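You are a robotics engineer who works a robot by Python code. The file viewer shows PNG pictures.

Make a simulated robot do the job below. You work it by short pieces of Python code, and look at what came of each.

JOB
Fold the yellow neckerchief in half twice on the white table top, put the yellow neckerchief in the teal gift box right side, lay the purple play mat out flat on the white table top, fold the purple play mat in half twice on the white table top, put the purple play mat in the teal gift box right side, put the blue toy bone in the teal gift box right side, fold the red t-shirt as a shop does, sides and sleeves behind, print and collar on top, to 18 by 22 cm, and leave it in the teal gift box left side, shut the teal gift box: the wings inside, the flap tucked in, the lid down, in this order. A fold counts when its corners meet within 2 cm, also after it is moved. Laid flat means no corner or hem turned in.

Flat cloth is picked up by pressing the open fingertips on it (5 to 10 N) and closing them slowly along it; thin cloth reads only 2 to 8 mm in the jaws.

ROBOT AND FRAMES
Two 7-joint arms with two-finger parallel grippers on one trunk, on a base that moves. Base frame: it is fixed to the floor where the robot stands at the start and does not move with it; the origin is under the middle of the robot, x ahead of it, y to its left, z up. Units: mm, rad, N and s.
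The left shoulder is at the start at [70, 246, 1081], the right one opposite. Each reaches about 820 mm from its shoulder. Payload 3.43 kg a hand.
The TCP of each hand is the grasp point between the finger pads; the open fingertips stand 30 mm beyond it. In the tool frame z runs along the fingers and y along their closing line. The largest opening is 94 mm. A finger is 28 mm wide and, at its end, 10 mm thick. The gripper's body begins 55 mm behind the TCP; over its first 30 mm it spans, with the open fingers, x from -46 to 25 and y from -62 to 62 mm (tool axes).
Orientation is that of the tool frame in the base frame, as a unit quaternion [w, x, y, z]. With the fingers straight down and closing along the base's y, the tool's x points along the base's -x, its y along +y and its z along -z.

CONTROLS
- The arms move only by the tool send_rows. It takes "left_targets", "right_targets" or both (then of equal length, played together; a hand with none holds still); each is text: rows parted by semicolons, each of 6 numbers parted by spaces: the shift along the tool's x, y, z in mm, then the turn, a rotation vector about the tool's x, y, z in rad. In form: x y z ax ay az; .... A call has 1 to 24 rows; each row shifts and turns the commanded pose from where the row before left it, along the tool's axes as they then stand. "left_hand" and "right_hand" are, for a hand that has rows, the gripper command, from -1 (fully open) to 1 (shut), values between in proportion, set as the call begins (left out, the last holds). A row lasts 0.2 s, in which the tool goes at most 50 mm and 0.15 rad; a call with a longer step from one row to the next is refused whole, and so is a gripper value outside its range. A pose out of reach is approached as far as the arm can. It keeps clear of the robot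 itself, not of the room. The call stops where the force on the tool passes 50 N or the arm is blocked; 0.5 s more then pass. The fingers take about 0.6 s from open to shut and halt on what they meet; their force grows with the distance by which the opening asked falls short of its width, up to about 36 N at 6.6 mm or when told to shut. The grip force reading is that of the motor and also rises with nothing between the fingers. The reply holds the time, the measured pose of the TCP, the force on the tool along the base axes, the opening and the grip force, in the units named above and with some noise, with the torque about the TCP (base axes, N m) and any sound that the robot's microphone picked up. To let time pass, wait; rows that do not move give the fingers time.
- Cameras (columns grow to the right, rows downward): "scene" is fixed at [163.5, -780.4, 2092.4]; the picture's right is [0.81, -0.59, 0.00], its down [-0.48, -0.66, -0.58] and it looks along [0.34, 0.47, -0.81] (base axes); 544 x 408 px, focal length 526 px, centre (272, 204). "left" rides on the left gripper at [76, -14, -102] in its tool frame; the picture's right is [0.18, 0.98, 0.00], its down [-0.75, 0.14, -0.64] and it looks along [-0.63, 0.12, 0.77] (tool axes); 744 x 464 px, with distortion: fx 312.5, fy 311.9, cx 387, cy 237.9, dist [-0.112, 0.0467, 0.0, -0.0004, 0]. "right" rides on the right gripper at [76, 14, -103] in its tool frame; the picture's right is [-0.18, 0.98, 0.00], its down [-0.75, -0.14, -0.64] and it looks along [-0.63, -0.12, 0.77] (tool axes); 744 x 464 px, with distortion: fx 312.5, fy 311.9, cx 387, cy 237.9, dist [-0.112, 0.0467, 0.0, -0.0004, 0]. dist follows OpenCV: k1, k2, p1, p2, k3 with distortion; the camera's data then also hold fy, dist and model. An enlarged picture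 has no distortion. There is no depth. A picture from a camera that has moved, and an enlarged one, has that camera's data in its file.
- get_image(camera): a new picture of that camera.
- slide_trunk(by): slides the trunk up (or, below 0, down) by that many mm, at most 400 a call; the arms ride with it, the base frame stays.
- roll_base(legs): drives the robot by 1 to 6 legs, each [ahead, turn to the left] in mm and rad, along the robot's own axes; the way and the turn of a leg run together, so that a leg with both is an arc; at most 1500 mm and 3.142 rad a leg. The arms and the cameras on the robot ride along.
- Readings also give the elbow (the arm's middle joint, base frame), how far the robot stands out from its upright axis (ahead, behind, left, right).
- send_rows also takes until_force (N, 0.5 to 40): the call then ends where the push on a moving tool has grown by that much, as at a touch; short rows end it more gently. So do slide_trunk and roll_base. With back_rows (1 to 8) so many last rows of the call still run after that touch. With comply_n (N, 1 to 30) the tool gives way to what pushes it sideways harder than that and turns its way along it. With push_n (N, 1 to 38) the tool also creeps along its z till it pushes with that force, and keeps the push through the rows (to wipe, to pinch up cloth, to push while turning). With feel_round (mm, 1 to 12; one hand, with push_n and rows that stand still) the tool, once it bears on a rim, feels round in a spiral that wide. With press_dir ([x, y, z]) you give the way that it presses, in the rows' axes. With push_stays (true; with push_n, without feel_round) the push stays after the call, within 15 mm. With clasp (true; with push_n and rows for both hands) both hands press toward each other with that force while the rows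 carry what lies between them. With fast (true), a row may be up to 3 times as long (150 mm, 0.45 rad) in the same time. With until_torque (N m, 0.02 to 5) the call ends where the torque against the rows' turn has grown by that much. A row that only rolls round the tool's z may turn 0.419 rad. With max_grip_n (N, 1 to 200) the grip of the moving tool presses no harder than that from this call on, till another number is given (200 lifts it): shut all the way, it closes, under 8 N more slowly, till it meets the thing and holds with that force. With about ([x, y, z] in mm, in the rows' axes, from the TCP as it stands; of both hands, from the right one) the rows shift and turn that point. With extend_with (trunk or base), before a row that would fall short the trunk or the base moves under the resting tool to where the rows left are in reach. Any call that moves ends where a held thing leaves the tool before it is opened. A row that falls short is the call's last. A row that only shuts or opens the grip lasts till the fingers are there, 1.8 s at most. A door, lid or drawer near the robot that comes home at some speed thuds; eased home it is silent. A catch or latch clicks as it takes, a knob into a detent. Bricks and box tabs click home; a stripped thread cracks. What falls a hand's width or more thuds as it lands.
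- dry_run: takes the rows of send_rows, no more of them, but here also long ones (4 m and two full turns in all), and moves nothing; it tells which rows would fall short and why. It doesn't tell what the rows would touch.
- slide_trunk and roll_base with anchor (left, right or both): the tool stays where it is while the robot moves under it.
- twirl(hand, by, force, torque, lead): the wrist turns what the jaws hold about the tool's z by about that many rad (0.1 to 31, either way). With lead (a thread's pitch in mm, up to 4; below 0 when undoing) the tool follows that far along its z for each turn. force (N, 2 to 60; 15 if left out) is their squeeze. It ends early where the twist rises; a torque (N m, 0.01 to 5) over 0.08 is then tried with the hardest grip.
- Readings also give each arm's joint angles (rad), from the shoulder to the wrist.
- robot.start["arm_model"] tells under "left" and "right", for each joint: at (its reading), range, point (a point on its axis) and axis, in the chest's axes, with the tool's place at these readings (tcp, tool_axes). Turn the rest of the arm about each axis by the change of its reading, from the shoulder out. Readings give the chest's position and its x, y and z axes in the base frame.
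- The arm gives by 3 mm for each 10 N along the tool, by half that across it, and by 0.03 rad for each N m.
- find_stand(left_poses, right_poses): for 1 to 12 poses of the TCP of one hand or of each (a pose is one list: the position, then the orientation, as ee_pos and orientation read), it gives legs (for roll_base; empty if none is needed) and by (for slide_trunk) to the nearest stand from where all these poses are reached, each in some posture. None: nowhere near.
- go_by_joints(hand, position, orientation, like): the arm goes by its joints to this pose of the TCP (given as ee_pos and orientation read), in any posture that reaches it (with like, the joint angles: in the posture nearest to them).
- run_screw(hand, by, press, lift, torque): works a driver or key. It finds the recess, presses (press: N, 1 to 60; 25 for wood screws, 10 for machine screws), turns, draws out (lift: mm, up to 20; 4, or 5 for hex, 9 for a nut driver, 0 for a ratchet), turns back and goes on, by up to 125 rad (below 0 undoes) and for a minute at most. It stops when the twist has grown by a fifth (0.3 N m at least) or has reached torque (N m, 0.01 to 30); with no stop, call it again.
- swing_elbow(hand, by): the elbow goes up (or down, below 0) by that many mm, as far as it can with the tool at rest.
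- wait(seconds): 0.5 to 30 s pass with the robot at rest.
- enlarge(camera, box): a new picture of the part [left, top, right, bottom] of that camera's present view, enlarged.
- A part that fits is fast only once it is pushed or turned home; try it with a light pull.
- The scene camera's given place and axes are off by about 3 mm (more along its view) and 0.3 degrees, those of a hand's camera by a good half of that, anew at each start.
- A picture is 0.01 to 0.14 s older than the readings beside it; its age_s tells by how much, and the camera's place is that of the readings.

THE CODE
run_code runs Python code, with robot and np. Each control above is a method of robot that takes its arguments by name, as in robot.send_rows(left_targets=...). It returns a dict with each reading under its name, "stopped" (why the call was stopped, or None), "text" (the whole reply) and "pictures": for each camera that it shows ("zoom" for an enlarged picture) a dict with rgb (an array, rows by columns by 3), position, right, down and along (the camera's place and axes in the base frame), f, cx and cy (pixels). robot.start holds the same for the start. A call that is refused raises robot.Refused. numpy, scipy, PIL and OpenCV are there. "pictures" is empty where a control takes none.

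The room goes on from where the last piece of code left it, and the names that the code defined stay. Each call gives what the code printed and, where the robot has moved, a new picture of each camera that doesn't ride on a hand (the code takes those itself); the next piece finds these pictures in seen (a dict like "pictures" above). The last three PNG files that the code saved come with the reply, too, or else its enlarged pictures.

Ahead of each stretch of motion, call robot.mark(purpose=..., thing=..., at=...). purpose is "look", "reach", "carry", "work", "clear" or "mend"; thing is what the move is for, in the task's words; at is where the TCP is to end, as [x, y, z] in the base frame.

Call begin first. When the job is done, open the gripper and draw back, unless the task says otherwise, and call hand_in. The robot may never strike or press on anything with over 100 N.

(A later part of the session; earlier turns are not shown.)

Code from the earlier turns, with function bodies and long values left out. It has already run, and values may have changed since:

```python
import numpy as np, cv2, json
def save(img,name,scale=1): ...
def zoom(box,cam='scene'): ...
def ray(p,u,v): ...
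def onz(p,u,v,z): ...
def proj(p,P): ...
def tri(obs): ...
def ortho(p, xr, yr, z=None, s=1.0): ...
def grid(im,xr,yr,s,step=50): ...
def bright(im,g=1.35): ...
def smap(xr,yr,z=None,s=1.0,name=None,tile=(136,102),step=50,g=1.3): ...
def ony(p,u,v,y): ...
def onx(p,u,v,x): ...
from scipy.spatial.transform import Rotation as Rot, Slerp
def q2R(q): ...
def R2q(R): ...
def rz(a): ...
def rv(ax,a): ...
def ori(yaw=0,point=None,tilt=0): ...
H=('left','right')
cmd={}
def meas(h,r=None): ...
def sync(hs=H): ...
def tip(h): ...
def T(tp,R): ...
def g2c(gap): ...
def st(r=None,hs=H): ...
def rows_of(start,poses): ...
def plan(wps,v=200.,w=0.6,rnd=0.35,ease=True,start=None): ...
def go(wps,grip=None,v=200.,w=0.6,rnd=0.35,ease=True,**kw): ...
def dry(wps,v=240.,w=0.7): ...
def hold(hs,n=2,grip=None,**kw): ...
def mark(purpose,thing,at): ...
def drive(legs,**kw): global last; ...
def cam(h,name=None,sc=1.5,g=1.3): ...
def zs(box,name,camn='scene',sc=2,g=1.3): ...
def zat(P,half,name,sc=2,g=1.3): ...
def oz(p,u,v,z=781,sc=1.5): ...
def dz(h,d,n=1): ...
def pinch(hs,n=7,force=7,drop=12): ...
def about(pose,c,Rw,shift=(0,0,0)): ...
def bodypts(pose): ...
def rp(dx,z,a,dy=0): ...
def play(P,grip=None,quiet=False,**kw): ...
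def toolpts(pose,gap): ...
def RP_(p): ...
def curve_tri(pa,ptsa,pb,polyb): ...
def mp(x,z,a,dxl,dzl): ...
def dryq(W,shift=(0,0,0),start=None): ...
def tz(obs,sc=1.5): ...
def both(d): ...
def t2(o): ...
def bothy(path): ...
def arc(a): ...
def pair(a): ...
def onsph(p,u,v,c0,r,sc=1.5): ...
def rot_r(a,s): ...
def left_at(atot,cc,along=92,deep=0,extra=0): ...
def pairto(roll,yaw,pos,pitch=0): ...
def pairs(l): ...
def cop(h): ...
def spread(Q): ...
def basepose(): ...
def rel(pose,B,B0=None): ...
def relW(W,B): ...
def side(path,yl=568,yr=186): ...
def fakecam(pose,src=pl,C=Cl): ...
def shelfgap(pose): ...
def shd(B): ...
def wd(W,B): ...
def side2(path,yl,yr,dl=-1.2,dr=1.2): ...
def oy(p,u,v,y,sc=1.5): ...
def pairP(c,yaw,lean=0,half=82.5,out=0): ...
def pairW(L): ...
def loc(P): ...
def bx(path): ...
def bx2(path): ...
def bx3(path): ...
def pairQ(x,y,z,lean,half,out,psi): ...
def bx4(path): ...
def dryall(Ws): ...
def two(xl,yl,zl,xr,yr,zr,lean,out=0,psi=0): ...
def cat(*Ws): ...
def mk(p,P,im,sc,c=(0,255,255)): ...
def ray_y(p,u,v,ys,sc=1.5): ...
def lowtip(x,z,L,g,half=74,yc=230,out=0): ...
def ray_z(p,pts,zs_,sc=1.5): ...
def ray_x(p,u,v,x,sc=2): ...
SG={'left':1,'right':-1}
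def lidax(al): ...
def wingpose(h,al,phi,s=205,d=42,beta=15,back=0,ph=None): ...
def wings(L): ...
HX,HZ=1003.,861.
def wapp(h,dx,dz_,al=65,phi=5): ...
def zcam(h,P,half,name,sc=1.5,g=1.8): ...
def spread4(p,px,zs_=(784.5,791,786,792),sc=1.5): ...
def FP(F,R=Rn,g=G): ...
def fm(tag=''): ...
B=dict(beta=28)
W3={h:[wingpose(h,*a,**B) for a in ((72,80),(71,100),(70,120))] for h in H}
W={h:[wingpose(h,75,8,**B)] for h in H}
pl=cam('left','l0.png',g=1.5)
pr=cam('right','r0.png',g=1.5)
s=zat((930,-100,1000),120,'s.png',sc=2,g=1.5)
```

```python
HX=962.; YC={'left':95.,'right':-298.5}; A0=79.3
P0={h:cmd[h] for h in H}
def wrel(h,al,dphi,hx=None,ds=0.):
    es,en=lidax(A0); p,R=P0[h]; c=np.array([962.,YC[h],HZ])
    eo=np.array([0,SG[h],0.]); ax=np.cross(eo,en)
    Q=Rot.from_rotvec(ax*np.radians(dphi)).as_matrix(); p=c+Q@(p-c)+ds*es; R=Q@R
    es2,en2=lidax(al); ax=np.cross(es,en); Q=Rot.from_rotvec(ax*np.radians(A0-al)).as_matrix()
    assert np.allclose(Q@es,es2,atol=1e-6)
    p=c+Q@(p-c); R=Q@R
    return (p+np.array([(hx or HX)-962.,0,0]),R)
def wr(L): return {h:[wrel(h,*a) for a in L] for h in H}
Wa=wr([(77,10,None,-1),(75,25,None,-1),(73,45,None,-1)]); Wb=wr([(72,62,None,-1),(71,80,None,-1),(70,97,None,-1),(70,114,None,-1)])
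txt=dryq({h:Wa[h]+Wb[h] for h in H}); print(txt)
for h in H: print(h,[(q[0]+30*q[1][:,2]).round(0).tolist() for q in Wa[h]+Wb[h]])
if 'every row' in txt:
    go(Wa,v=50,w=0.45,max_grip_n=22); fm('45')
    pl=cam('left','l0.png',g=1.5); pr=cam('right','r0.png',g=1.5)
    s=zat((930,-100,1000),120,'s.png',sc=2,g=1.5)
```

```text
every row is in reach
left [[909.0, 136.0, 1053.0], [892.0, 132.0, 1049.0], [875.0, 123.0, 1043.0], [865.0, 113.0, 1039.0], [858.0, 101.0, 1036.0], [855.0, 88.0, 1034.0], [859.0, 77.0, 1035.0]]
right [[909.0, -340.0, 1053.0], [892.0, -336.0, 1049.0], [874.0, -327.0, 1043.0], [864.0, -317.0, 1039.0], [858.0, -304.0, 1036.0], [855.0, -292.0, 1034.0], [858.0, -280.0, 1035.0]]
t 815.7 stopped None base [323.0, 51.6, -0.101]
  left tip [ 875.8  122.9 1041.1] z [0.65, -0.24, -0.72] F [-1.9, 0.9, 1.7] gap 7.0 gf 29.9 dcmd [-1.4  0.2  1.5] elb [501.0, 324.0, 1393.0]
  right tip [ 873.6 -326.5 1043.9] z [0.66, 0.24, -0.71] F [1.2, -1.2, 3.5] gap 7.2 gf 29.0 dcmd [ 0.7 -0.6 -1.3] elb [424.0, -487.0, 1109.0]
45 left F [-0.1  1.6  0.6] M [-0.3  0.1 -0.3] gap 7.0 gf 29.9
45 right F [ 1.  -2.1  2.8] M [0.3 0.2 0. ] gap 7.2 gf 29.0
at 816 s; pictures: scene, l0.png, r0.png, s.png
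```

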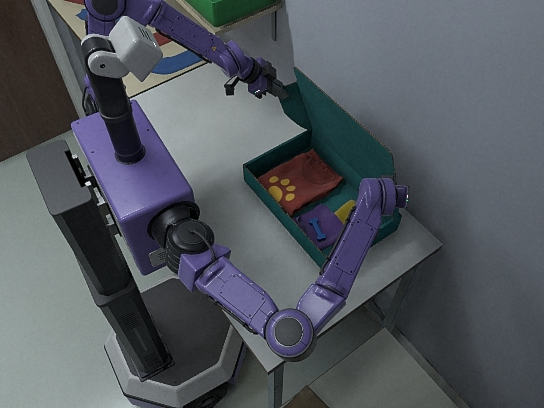

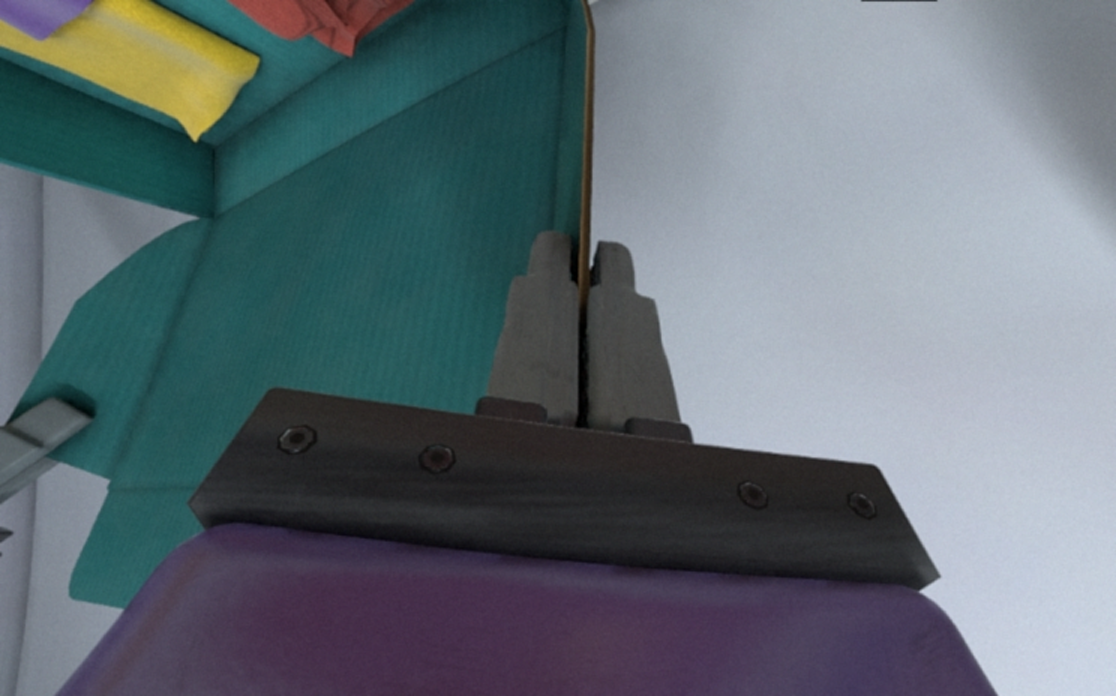

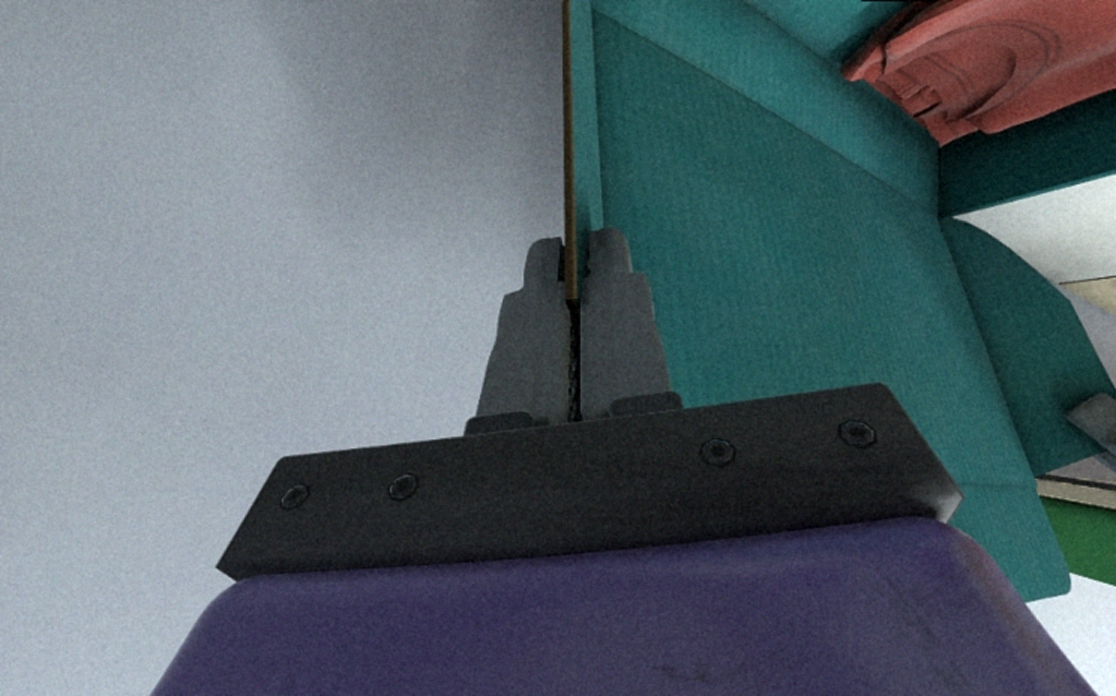

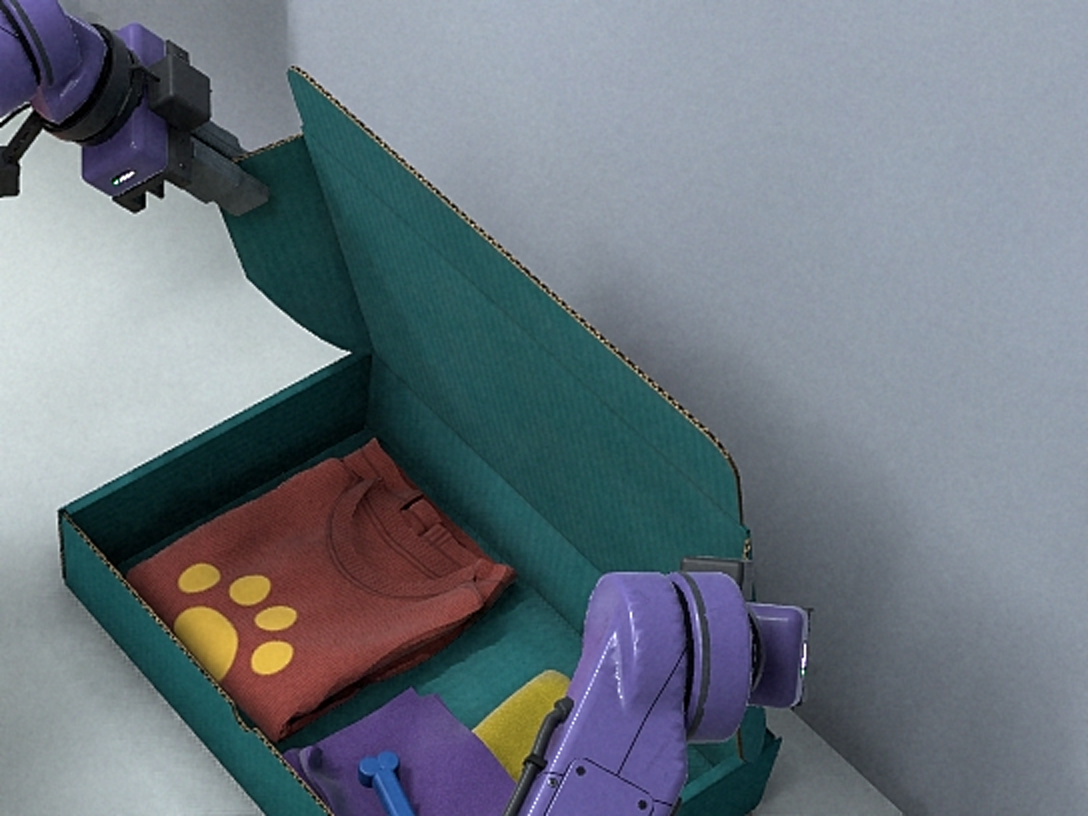

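```python
print('FL corner scene',oz(s,62,511,858,2).round(1),' BL inner',oz(s,371,356,858,2).round(1),'BR outer',oz(s,781,738,858,2).round(1))
print('left cam BR inner',oz(pl,213,218,858).round(1),oz(pl,3,166,858).round(1),'right cam BL',oz(pr,940,218,858).round(1),oz(pr,1113,175,858).round(1))
print('crease L',ray_y(s,304,133,[98,100],2),'R',ray_y(s,746,528,[-296,-298],2))
s2=zat((700,60,810),30,'s2.png',sc=2,g=1.6)
zl=zcam('left',(950,-300,875),60,'zl.png',sc=1.5,g=1.8); zr=zcam('right',(950,98,875),60,'zr.png',sc=1.5,g=2.0)
```

```text
FL corner scene [704.2 110.8 858. ]  BL inner [962.4 100.3 858. ] BR outer [ 965.3 -309.5  858. ]
left cam BR inner [ 956.6 -306.3  858. ] [ 834.2 -315.5  858. ] right cam BL [967.1 104.  858. ] [854.8 112.1 858. ]
crease L [[888.7, 98.0, 1101.9], [890.3, 100.0, 1099.7]] R [[882.6, -296.0, 1110.0], [879.6, -298.0, 1114.1]]
at 816 s; pictures: s2.png, zl.png, zr.png
```

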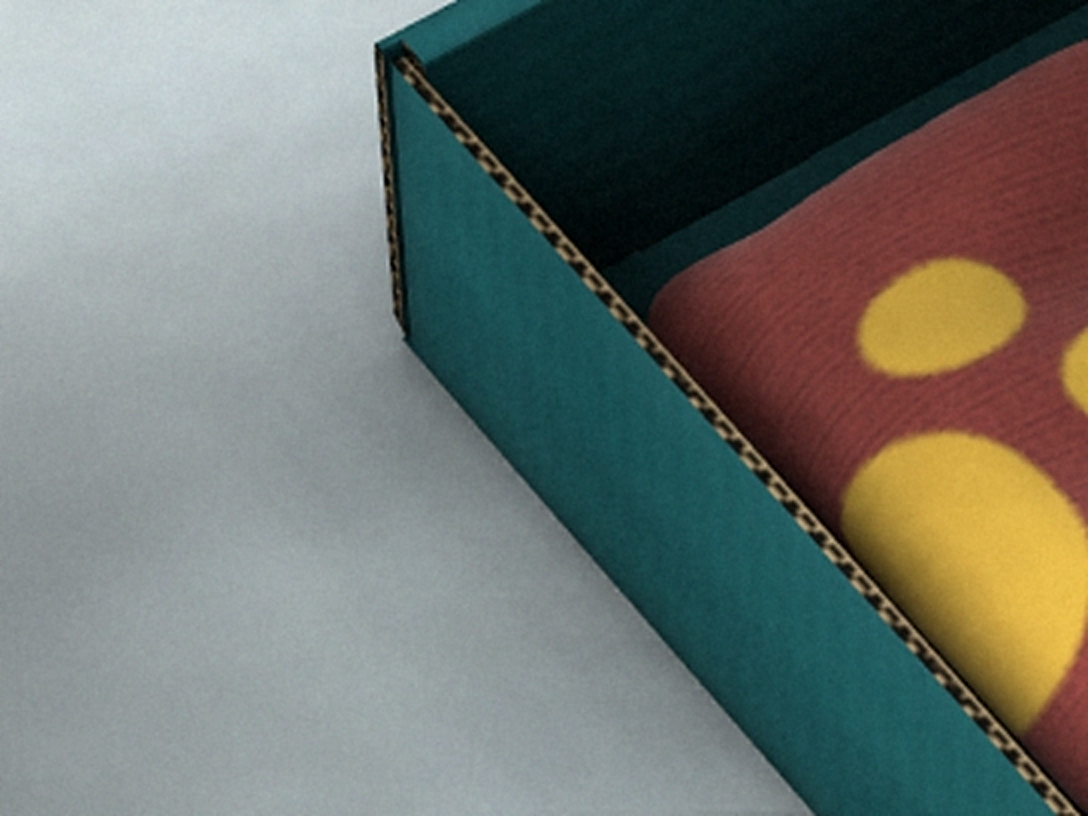

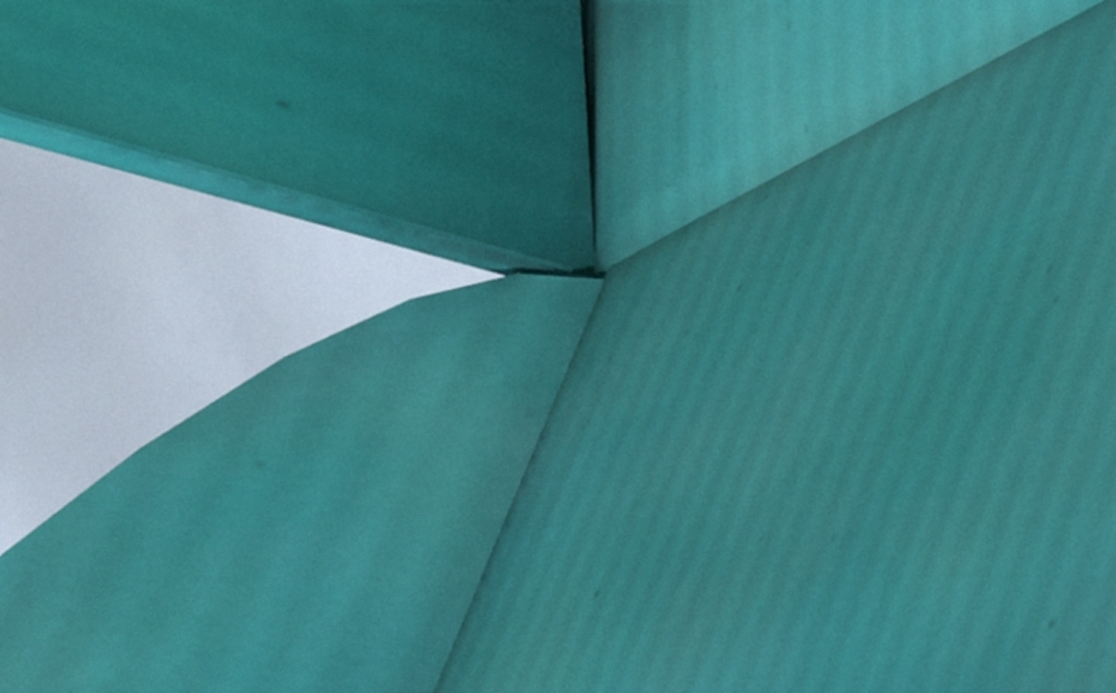

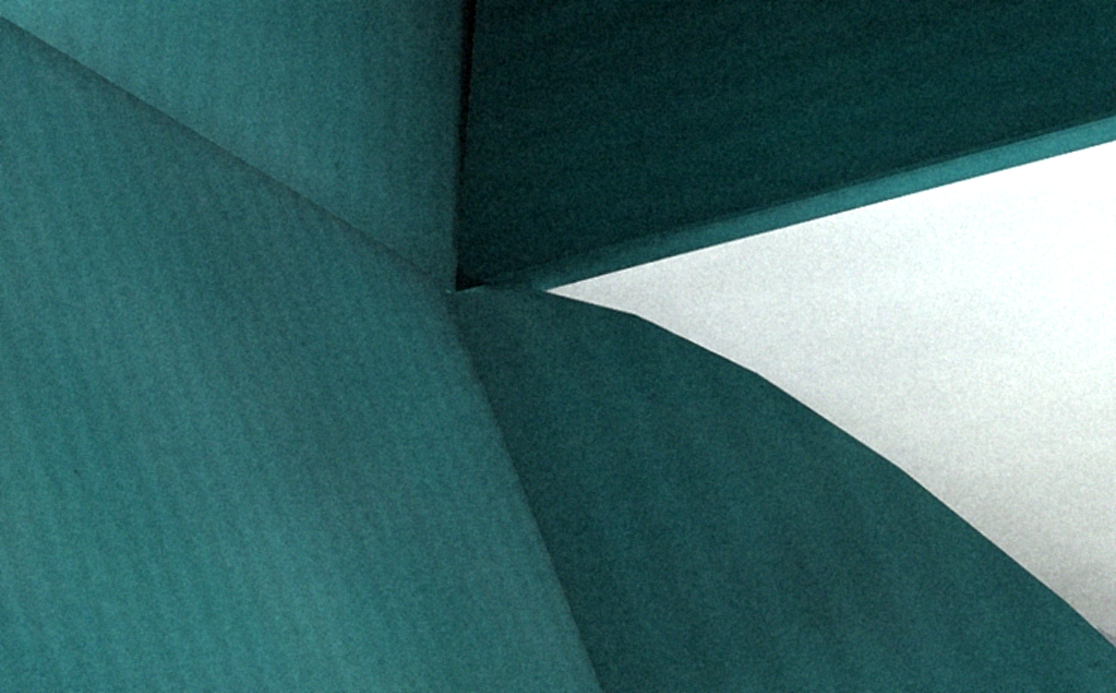

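```python
def onplane(p,u,v,P,n,sc=1.5):
    C=np.array(p['position']); d=oz(p,u,v,700,sc)-C; return C+d*((P-C)@n)/(d@n)
es,en=lidax(73)
for h,z_,pts in (('right',zl,[(603,278),(516,273),(412,298),(287,356),(140,450),(435,692)]),('left',zr,[(447,293),(485,284),(547,291),(635,315),(760,375),(900,467),(1070,600),(603,692)])):
    p,R=meas(h); print(h,'wing normal',R[:,1].round(2))
    c=np.array([962.,YC[h],HZ]); g=p+10*R[:,2]; n=np.cross(es,g-c); n/=np.linalg.norm(n)
    print(' phi',np.degrees(np.arctan2((g-c)@en,(g-c)[1]*SG[h])).round(1))
    for u,v in pts:
        q=onplane(z_,u,v,c,n); r=q-c; print('  ',q.round(1),'s',(r@es).round(1),'d',np.hypot(r@en,r[1]).round(1))
print('R rim inner/outer',[ray_y(zl,u,v,[y]) for u,v,y in((0,110,-300),(400,218,-300),(0,138,-310),(505,275,-310))])
print('L rim inner/outer',[ray_y(zr,u,v,[y]) for u,v,y in((1115,115,97),(700,235,97),(1115,140,107),(547,291,107))])
print('hinge line',ray_x(zl,1100,3,[961]),ray_x(zl,610,273,[961]),ray_x(zr,0,18,[961]),ray_x(zr,445,283,[961]))
```

```text
right wing normal [-0.6  0.8 -0.2]
 phi 50.4
   [ 957.5 -302.5  859.1] s -0.5 d 6.3
   [ 948.5 -309.7  859.1] s 2.1 d 17.5
   [ 937.5 -316.9  864.8] s 10.8 d 28.9
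   [ 924.5 -324.5  876.6] s 25.9 d 40.7
   [ 909.5 -332.   894.1] s 47.0 d 52.6
   [ 934.  -302.8  934.6] s 78.6 d 6.8
left wing normal [0.6 0.8 0.2]
 phi 49.3
   [964.9  92.4 861.8] s -0.1 d 4.0
   [961.1  95.9 860.5] s -0.2 d 1.4
   [954.5 100.8 862.4] s 3.6 d 8.9
   [945.1 107.2 867.8] s 11.5 d 18.7
   [931.8 115.1 879.9] s 26.9 d 30.8
   [917.3 122.7 897.2] s 47.7 d 42.4
   [900.5 130.6 920.4] s 74.8 d 54.7
   [942.   92.7 935.5] s 77.1 d 3.5
R rim inner/outer [[[884.7, -300.0, 859.7]], [[929.6, -300.0, 859.4]], [[887.6, -310.0, 859.3]], [[947.1, -310.0, 859.8]]]
L rim inner/outer [[[885.9, 97.0, 860.8]], [[932.8, 97.0, 861.7]], [[888.9, 107.0, 860.0]], [[957.2, 107.0, 859.6]]]
hinge line [ 961.  -240.6  830.9] [ 961.  -360.1  826.4] [961.  -38.5 860.8] [961.   49.6 862.7]
at 816 s; pictures: none, as the robot has not moved
```

```python
Wb=wr([(75,60,None,-0.7),(77,76,None,-0.5),(77,93,None,-0.5)]); Wc=wr([(76,104,None,-0.5),(75,115,None,-0.5)])
txt=dryq({h:Wb[h]+Wc[h] for h in H}); print(txt)
if 'every row' in txt:
    go(Wb,v=50,w=0.5); fm('98')
    pl=cam('left','l0.png',g=1.5); pr=cam('right','r0.png',g=1.5)
    s=zat((900,-100,1000),120,'s.png',sc=2,g=1.5)
```

```text
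every row is in reach
t 818.3 stopped None base [323.0, 51.6, -0.101]
  left tip [ 877.7   90.7 1044.3] z [0.64, 0.14, -0.76] F [-0.2, 2.5, 2.1] gap 7.0 gf 30.3 dcmd [-1.2  0.2  1.8] elb [508.0, 229.0, 1387.0]
  right tip [ 875.4 -295.  1047.6] z [0.65, -0.15, -0.75] F [-0.8, -0.7, 4.9] gap 7.2 gf 29.0 dcmd [ 0.9  0.5 -1.3] elb [487.0, -466.0, 1109.0]
98 left F [1.6 3.2 1. ] M [-0.6  0.2 -0.2] gap 7.0 gf 30.3
98 right F [-1.  -1.6  4.2] M [ 0.3  0.1 -0. ] gap 7.2 gf 29.0
at 819 s; pictures: scene, l0.png, r0.png, s.png
```

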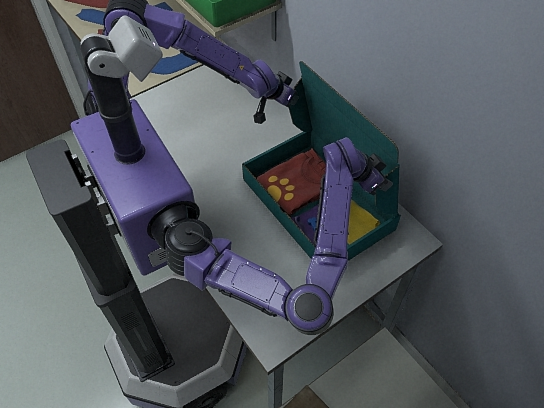

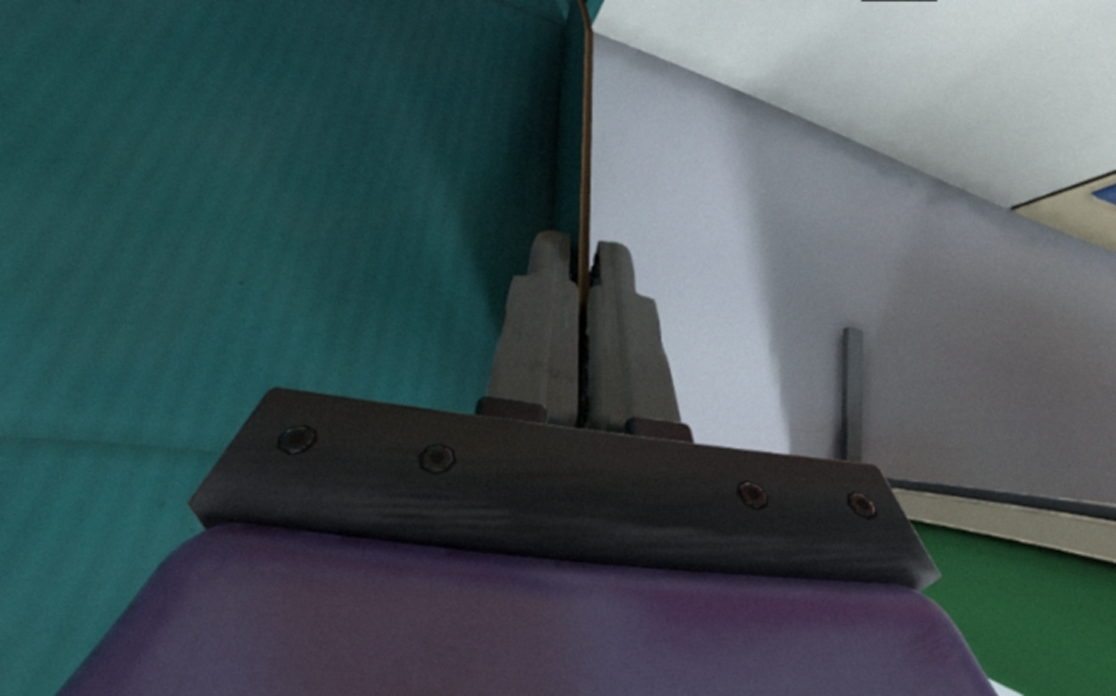

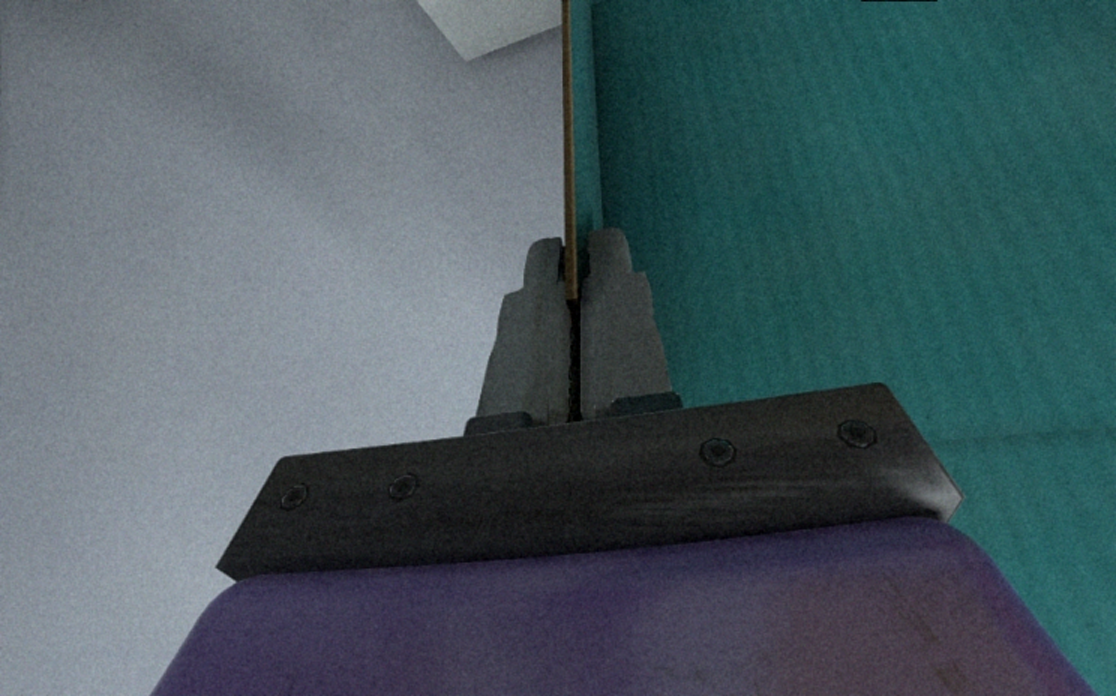

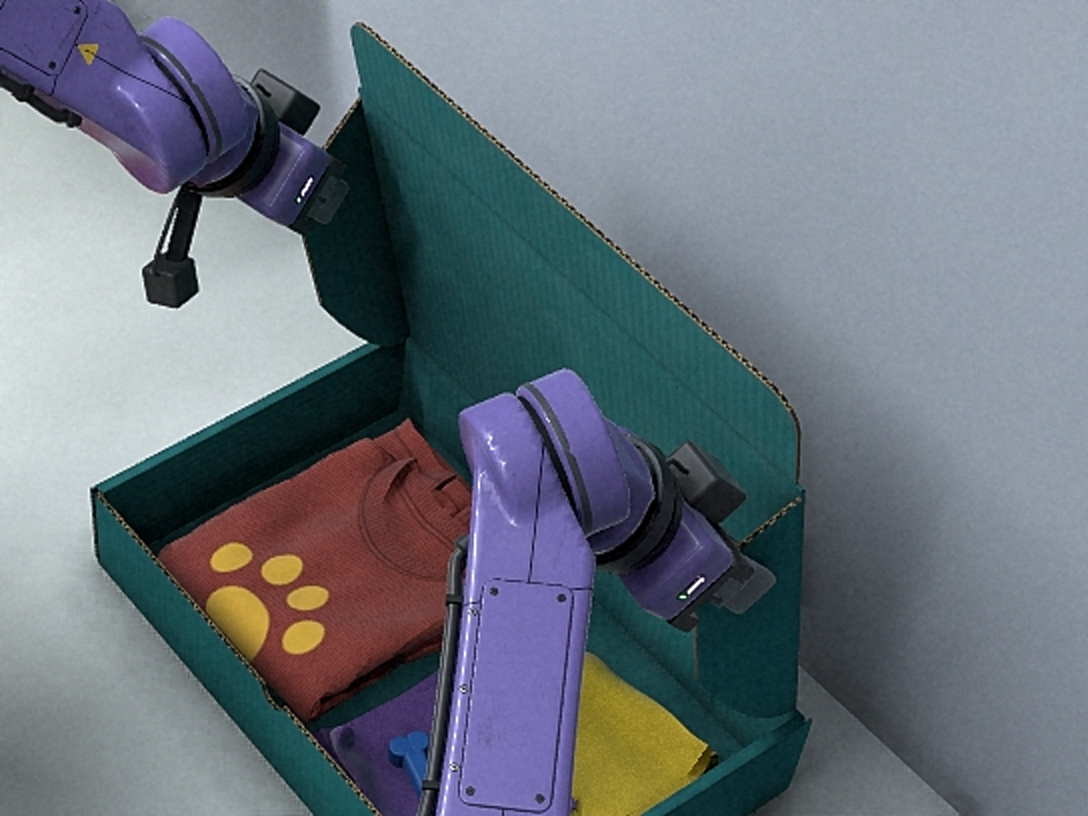

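```python
print('FL top at z858',oz(s,94,490,858,2).round(1),'on y=108:',ray_y(s,94,490,[108],2),' FL bottom',oz(s,98,563,780,2).round(1))
print('BL inner',oz(s,406,340,858,2).round(1),'BR outer',oz(s,811,720,858,2).round(1),'BR bottom',oz(s,794,783,780,2).round(1))
print('crease L',ray_y(s,360,90,[98,100],2),'R',ray_y(s,803,488,[-296,-298],2))
s2=zat((700,60,810),30,'s2.png',sc=2,g=1.6)
s3=zat((760,-310,810),40,'s3.png',sc=2,g=1.6)
s4=zat((950,-310,830),30,'s4.png',sc=2,g=1.6)
```

```text
FL top at z858 [703.4 114.6 858. ] on y=108: [[699.4, 108.0, 867.1]]  FL bottom [702.2 114.2 780. ]
BL inner [960.5  99.3 858. ] BR outer [ 962.1 -307.2  858. ] BR bottom [ 968.2 -307.1  780. ]
crease L [[903.4, 98.0, 1114.2], [905.1, 100.0, 1112.0]] R [[895.4, -296.0, 1119.3], [892.4, -298.0, 1123.3]]
at 819 s; pictures: s2.png, s3.png, s4.png
```

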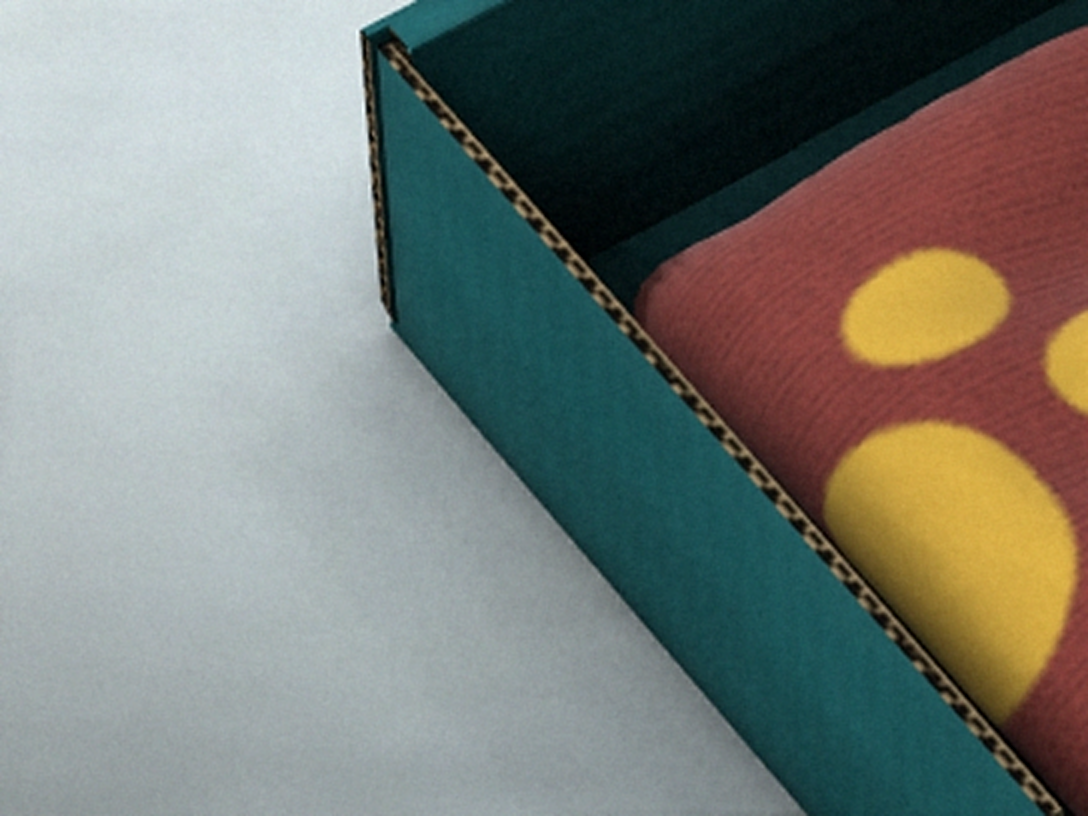

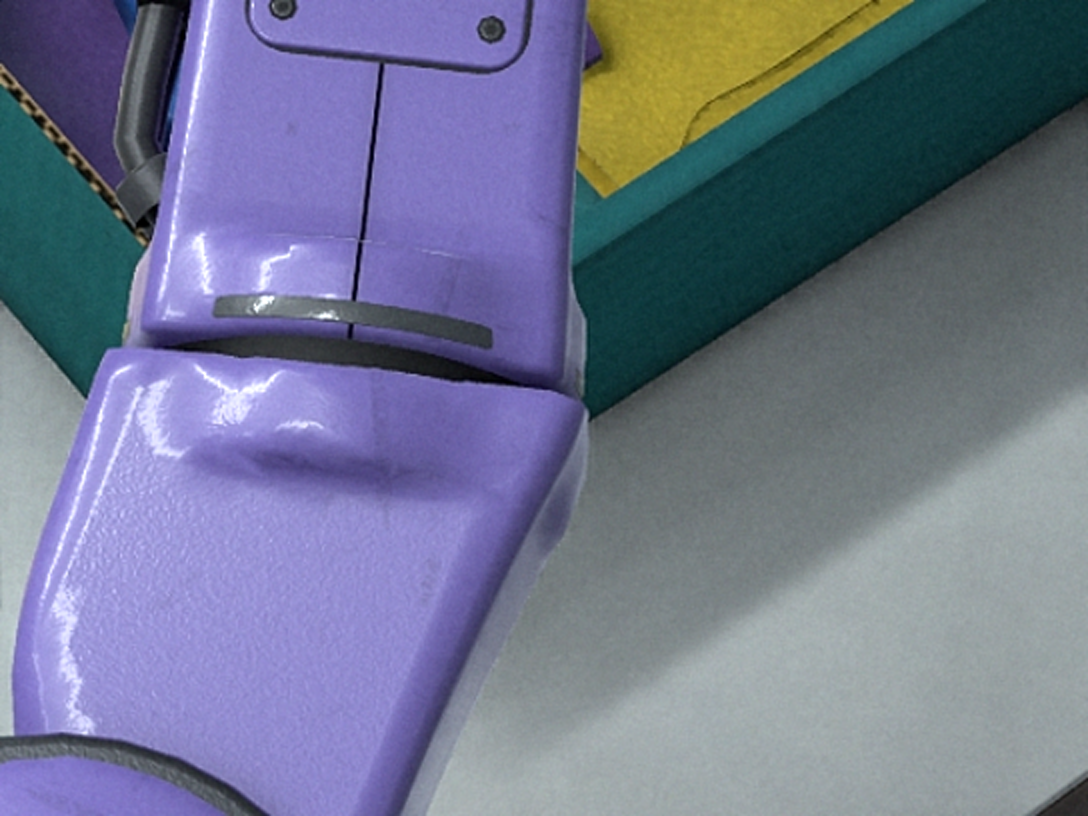

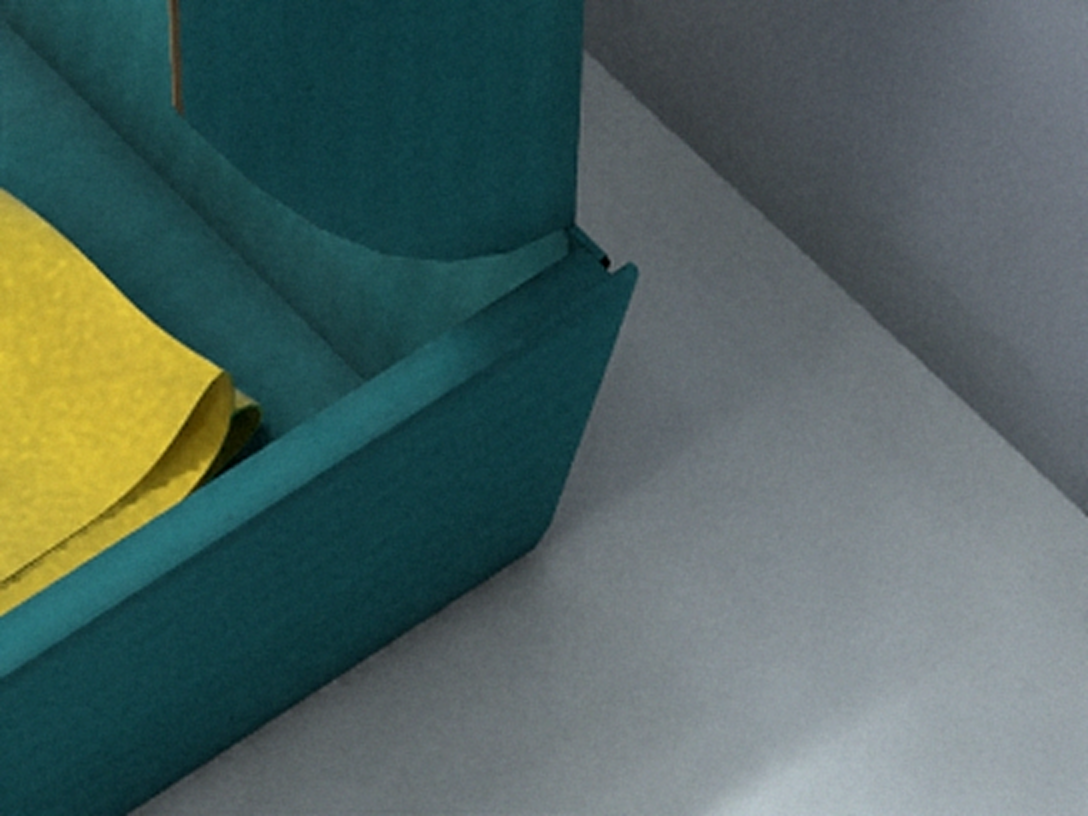

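```python
Wc=wr([(75,105,None,-0.5),(73,117,None,-0.5)])
go(Wc,v=50,w=0.5); fm('122')
pl=cam('left','l0.png',g=1.5)
Wd=wr([(73.5,100,None,0),(74,88,None,0)])
go(Wd,grip={'left':44,'right':44},v=60,w=0.6); fm('open')
pl=cam('left','l1.png',g=1.5); pr=cam('right','r1.png',g=1.5)
s=zat((900,-100,1000),120,'s.png',sc=2,g=1.5)
```

```text
t 820.2 stopped None base [323.0, 51.6, -0.101]
  left tip [ 870.1   74.2 1039.9] z [0.59, 0.31, -0.74] F [0.1, 4.4, 2.4] gap 7.0 gf 30.1 dcmd [-1.3  0.1  1.3] elb [541.0, 217.0, 1370.0]
  right tip [ 867.7 -278.5 1043. ] z [0.6, -0.32, -0.73] F [-0.3, -1.4, 5.3] gap 7.2 gf 28.7 dcmd [ 0.9  0.7 -1.6] elb [520.0, -449.0, 1114.0]
122 left F [1.9 5.1 1.3] M [-0.7  0.2 -0.3] gap 7.0 gf 30.1
122 right F [-0.5 -2.3  4.6] M [ 0.3 -0.1  0. ] gap 7.2 gf 28.7
t 822.2 stopped None base [323.0, 51.6, -0.101]
  left tip [ 867.8   93.9 1040.5] z [0.69, 0.12, -0.71] F [-0.4, -1.0, 2.3] gap 43.9 gf 0.0 dcmd [-1.1  1.1  1.5] elb [537.0, 284.0, 1382.0]
  right tip [ 866.2 -298.4 1042.2] z [0.7, -0.12, -0.71] F [-0.9, 2.9, 0.9] gap 44.2 gf 0.0 dcmd [ 0.2 -0.3 -0.1] elb [462.0, -476.0, 1110.0]
open left F [ 1.4 -0.3  1.2] M [-0.1  0.3 -0.1] gap 43.9 gf 0.0
open right F [-1.1  2.   0.2] M [-0.1 -0.1 -0.2] gap 44.2 gf 0.0
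at 822 s; pictures: scene, l1.png, r1.png, s.png
```

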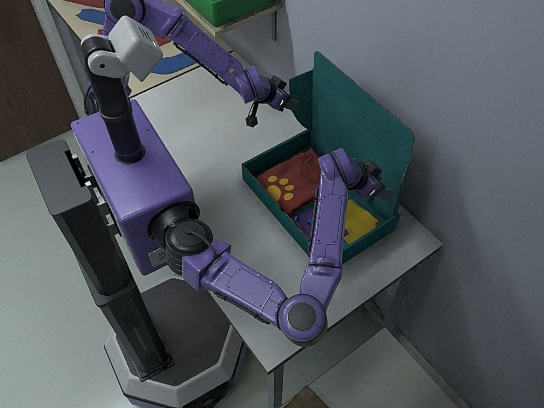

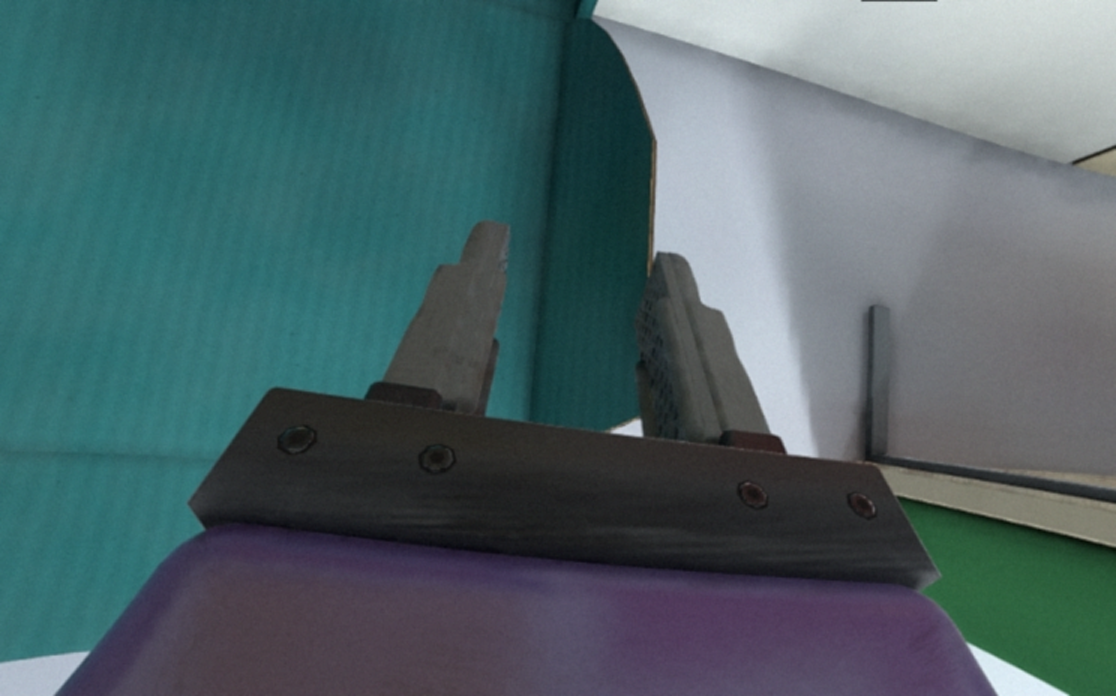

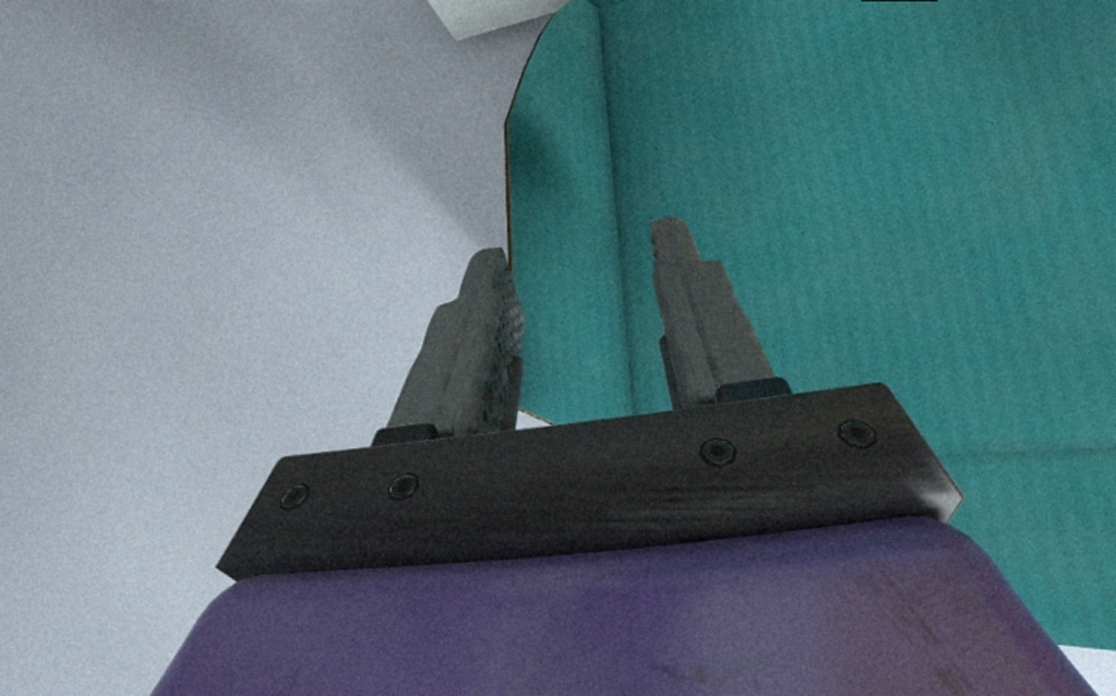

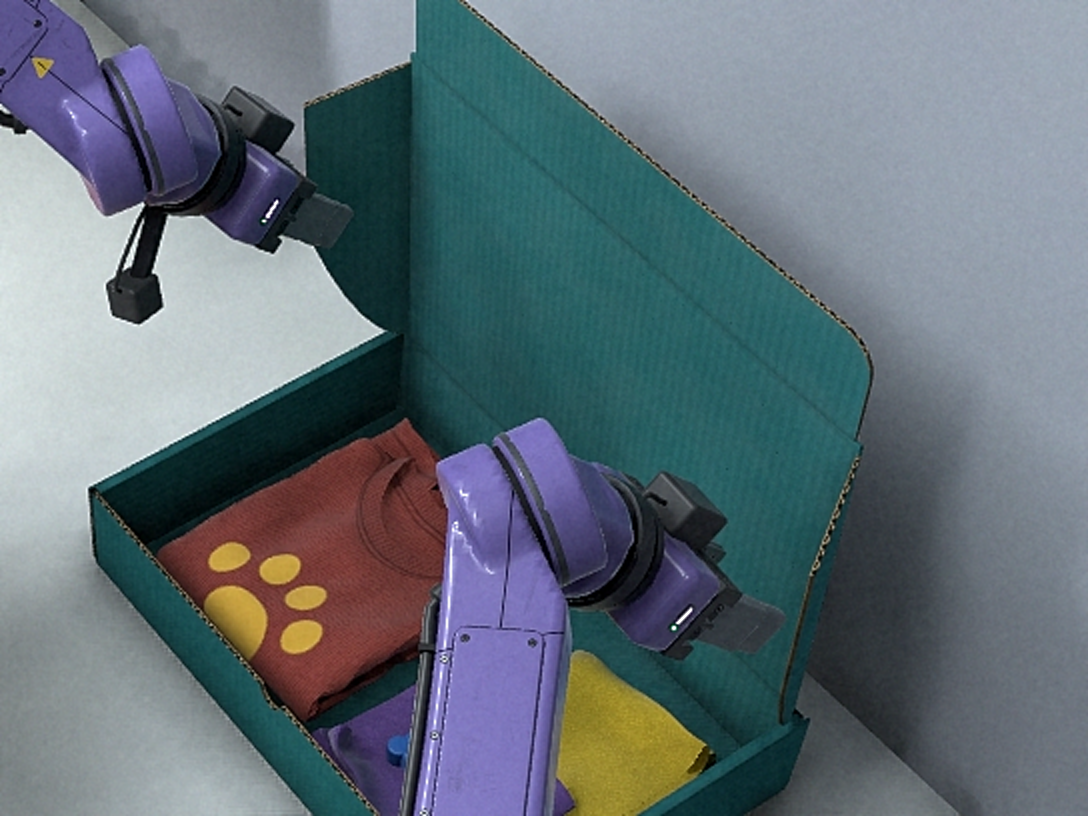

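```python
print('L wing corner',t2([(s,304,104,2),(pl,640,419,1.5)]),' L lower',t2([(s,305,238,2),(pl,656,141,1.5)]))
print('R wing corner',t2([(s,813,570,2),(pr,518,410,1.5)]),' R lower',t2([(s,781,712,2),(pr,505,124,1.5)]))
print('crease L',ray_y(s,414,55,[98,100],2),'R',ray_y(s,861,447,[-296,-298],2))
print('FL',oz(s,90,490,858,2).round(1),'BL inner',oz(s,403,336,858,2).round(1),'BR outer',oz(s,808,718,858,2).round(1))
s1=zat((930,120,1060),45,'s1.png',sc=2,g=1.6); s2=zat((930,-320,1060),45,'s2.png',sc=2,g=1.6)
```

```text
L wing corner (array([ 888.1,  128.9, 1086. ]), [3.7, 3.7])  L lower (array([887.7, 126.1, 974.3]), [2.2, 2.2])
R wing corner (array([ 882.6, -327.1, 1085.6]), [2.9, 2.9])  R lower (array([ 885.9, -331.7,  965.5]), [3.3, 3.3])
crease L [[945.3, 98.0, 1120.8], [947.1, 100.0, 1118.6]] R [[937.0, -296.0, 1124.3], [933.8, -298.0, 1128.3]]
FL [701.2 116.2 858. ] BL inner [961.2 103.6 858. ] BR outer [ 961.7 -304.9  858. ]
at 822 s; pictures: s1.png, s2.png
```

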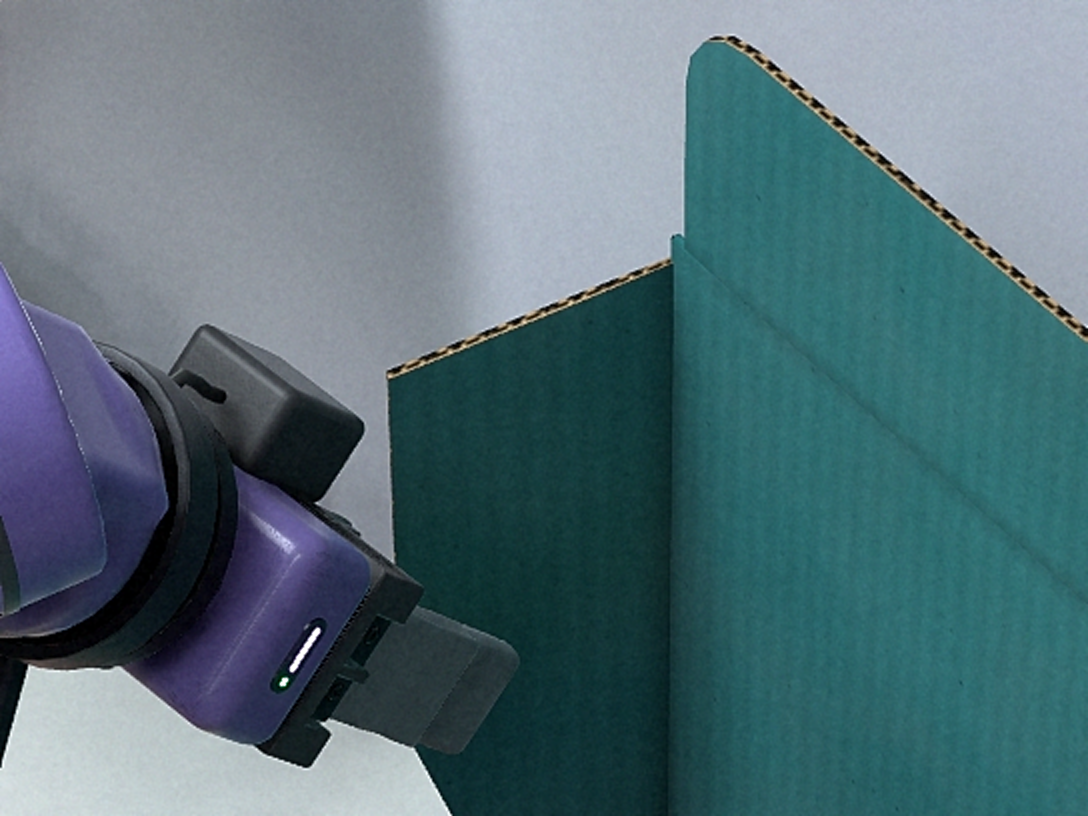

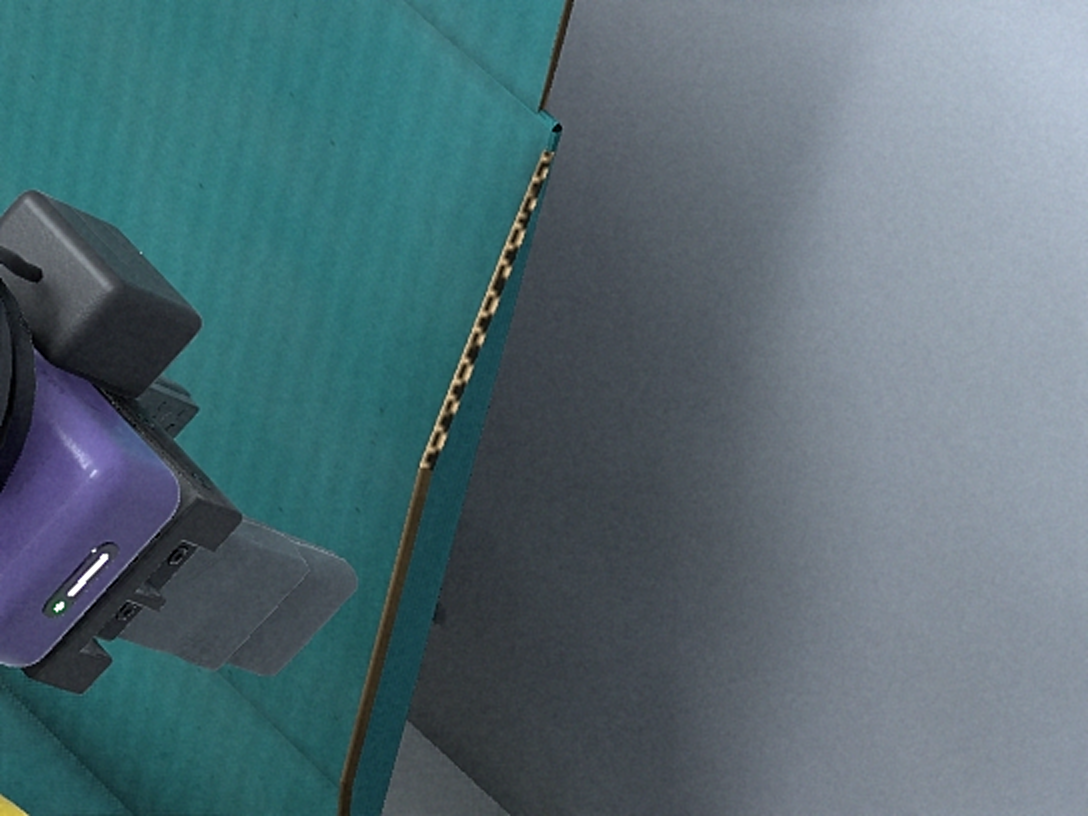

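```python
sa=zat((702,112,858),14,'sa.png',sc=2,g=1.8); sb=zat((960,101,858),14,'sb.png',sc=2,g=1.8); sc_=zat((958,-303,858),14,'sc.png',sc=2,g=1.8)
```

```text
at 822 s; pictures: sa.png, sb.png, sc.png
```

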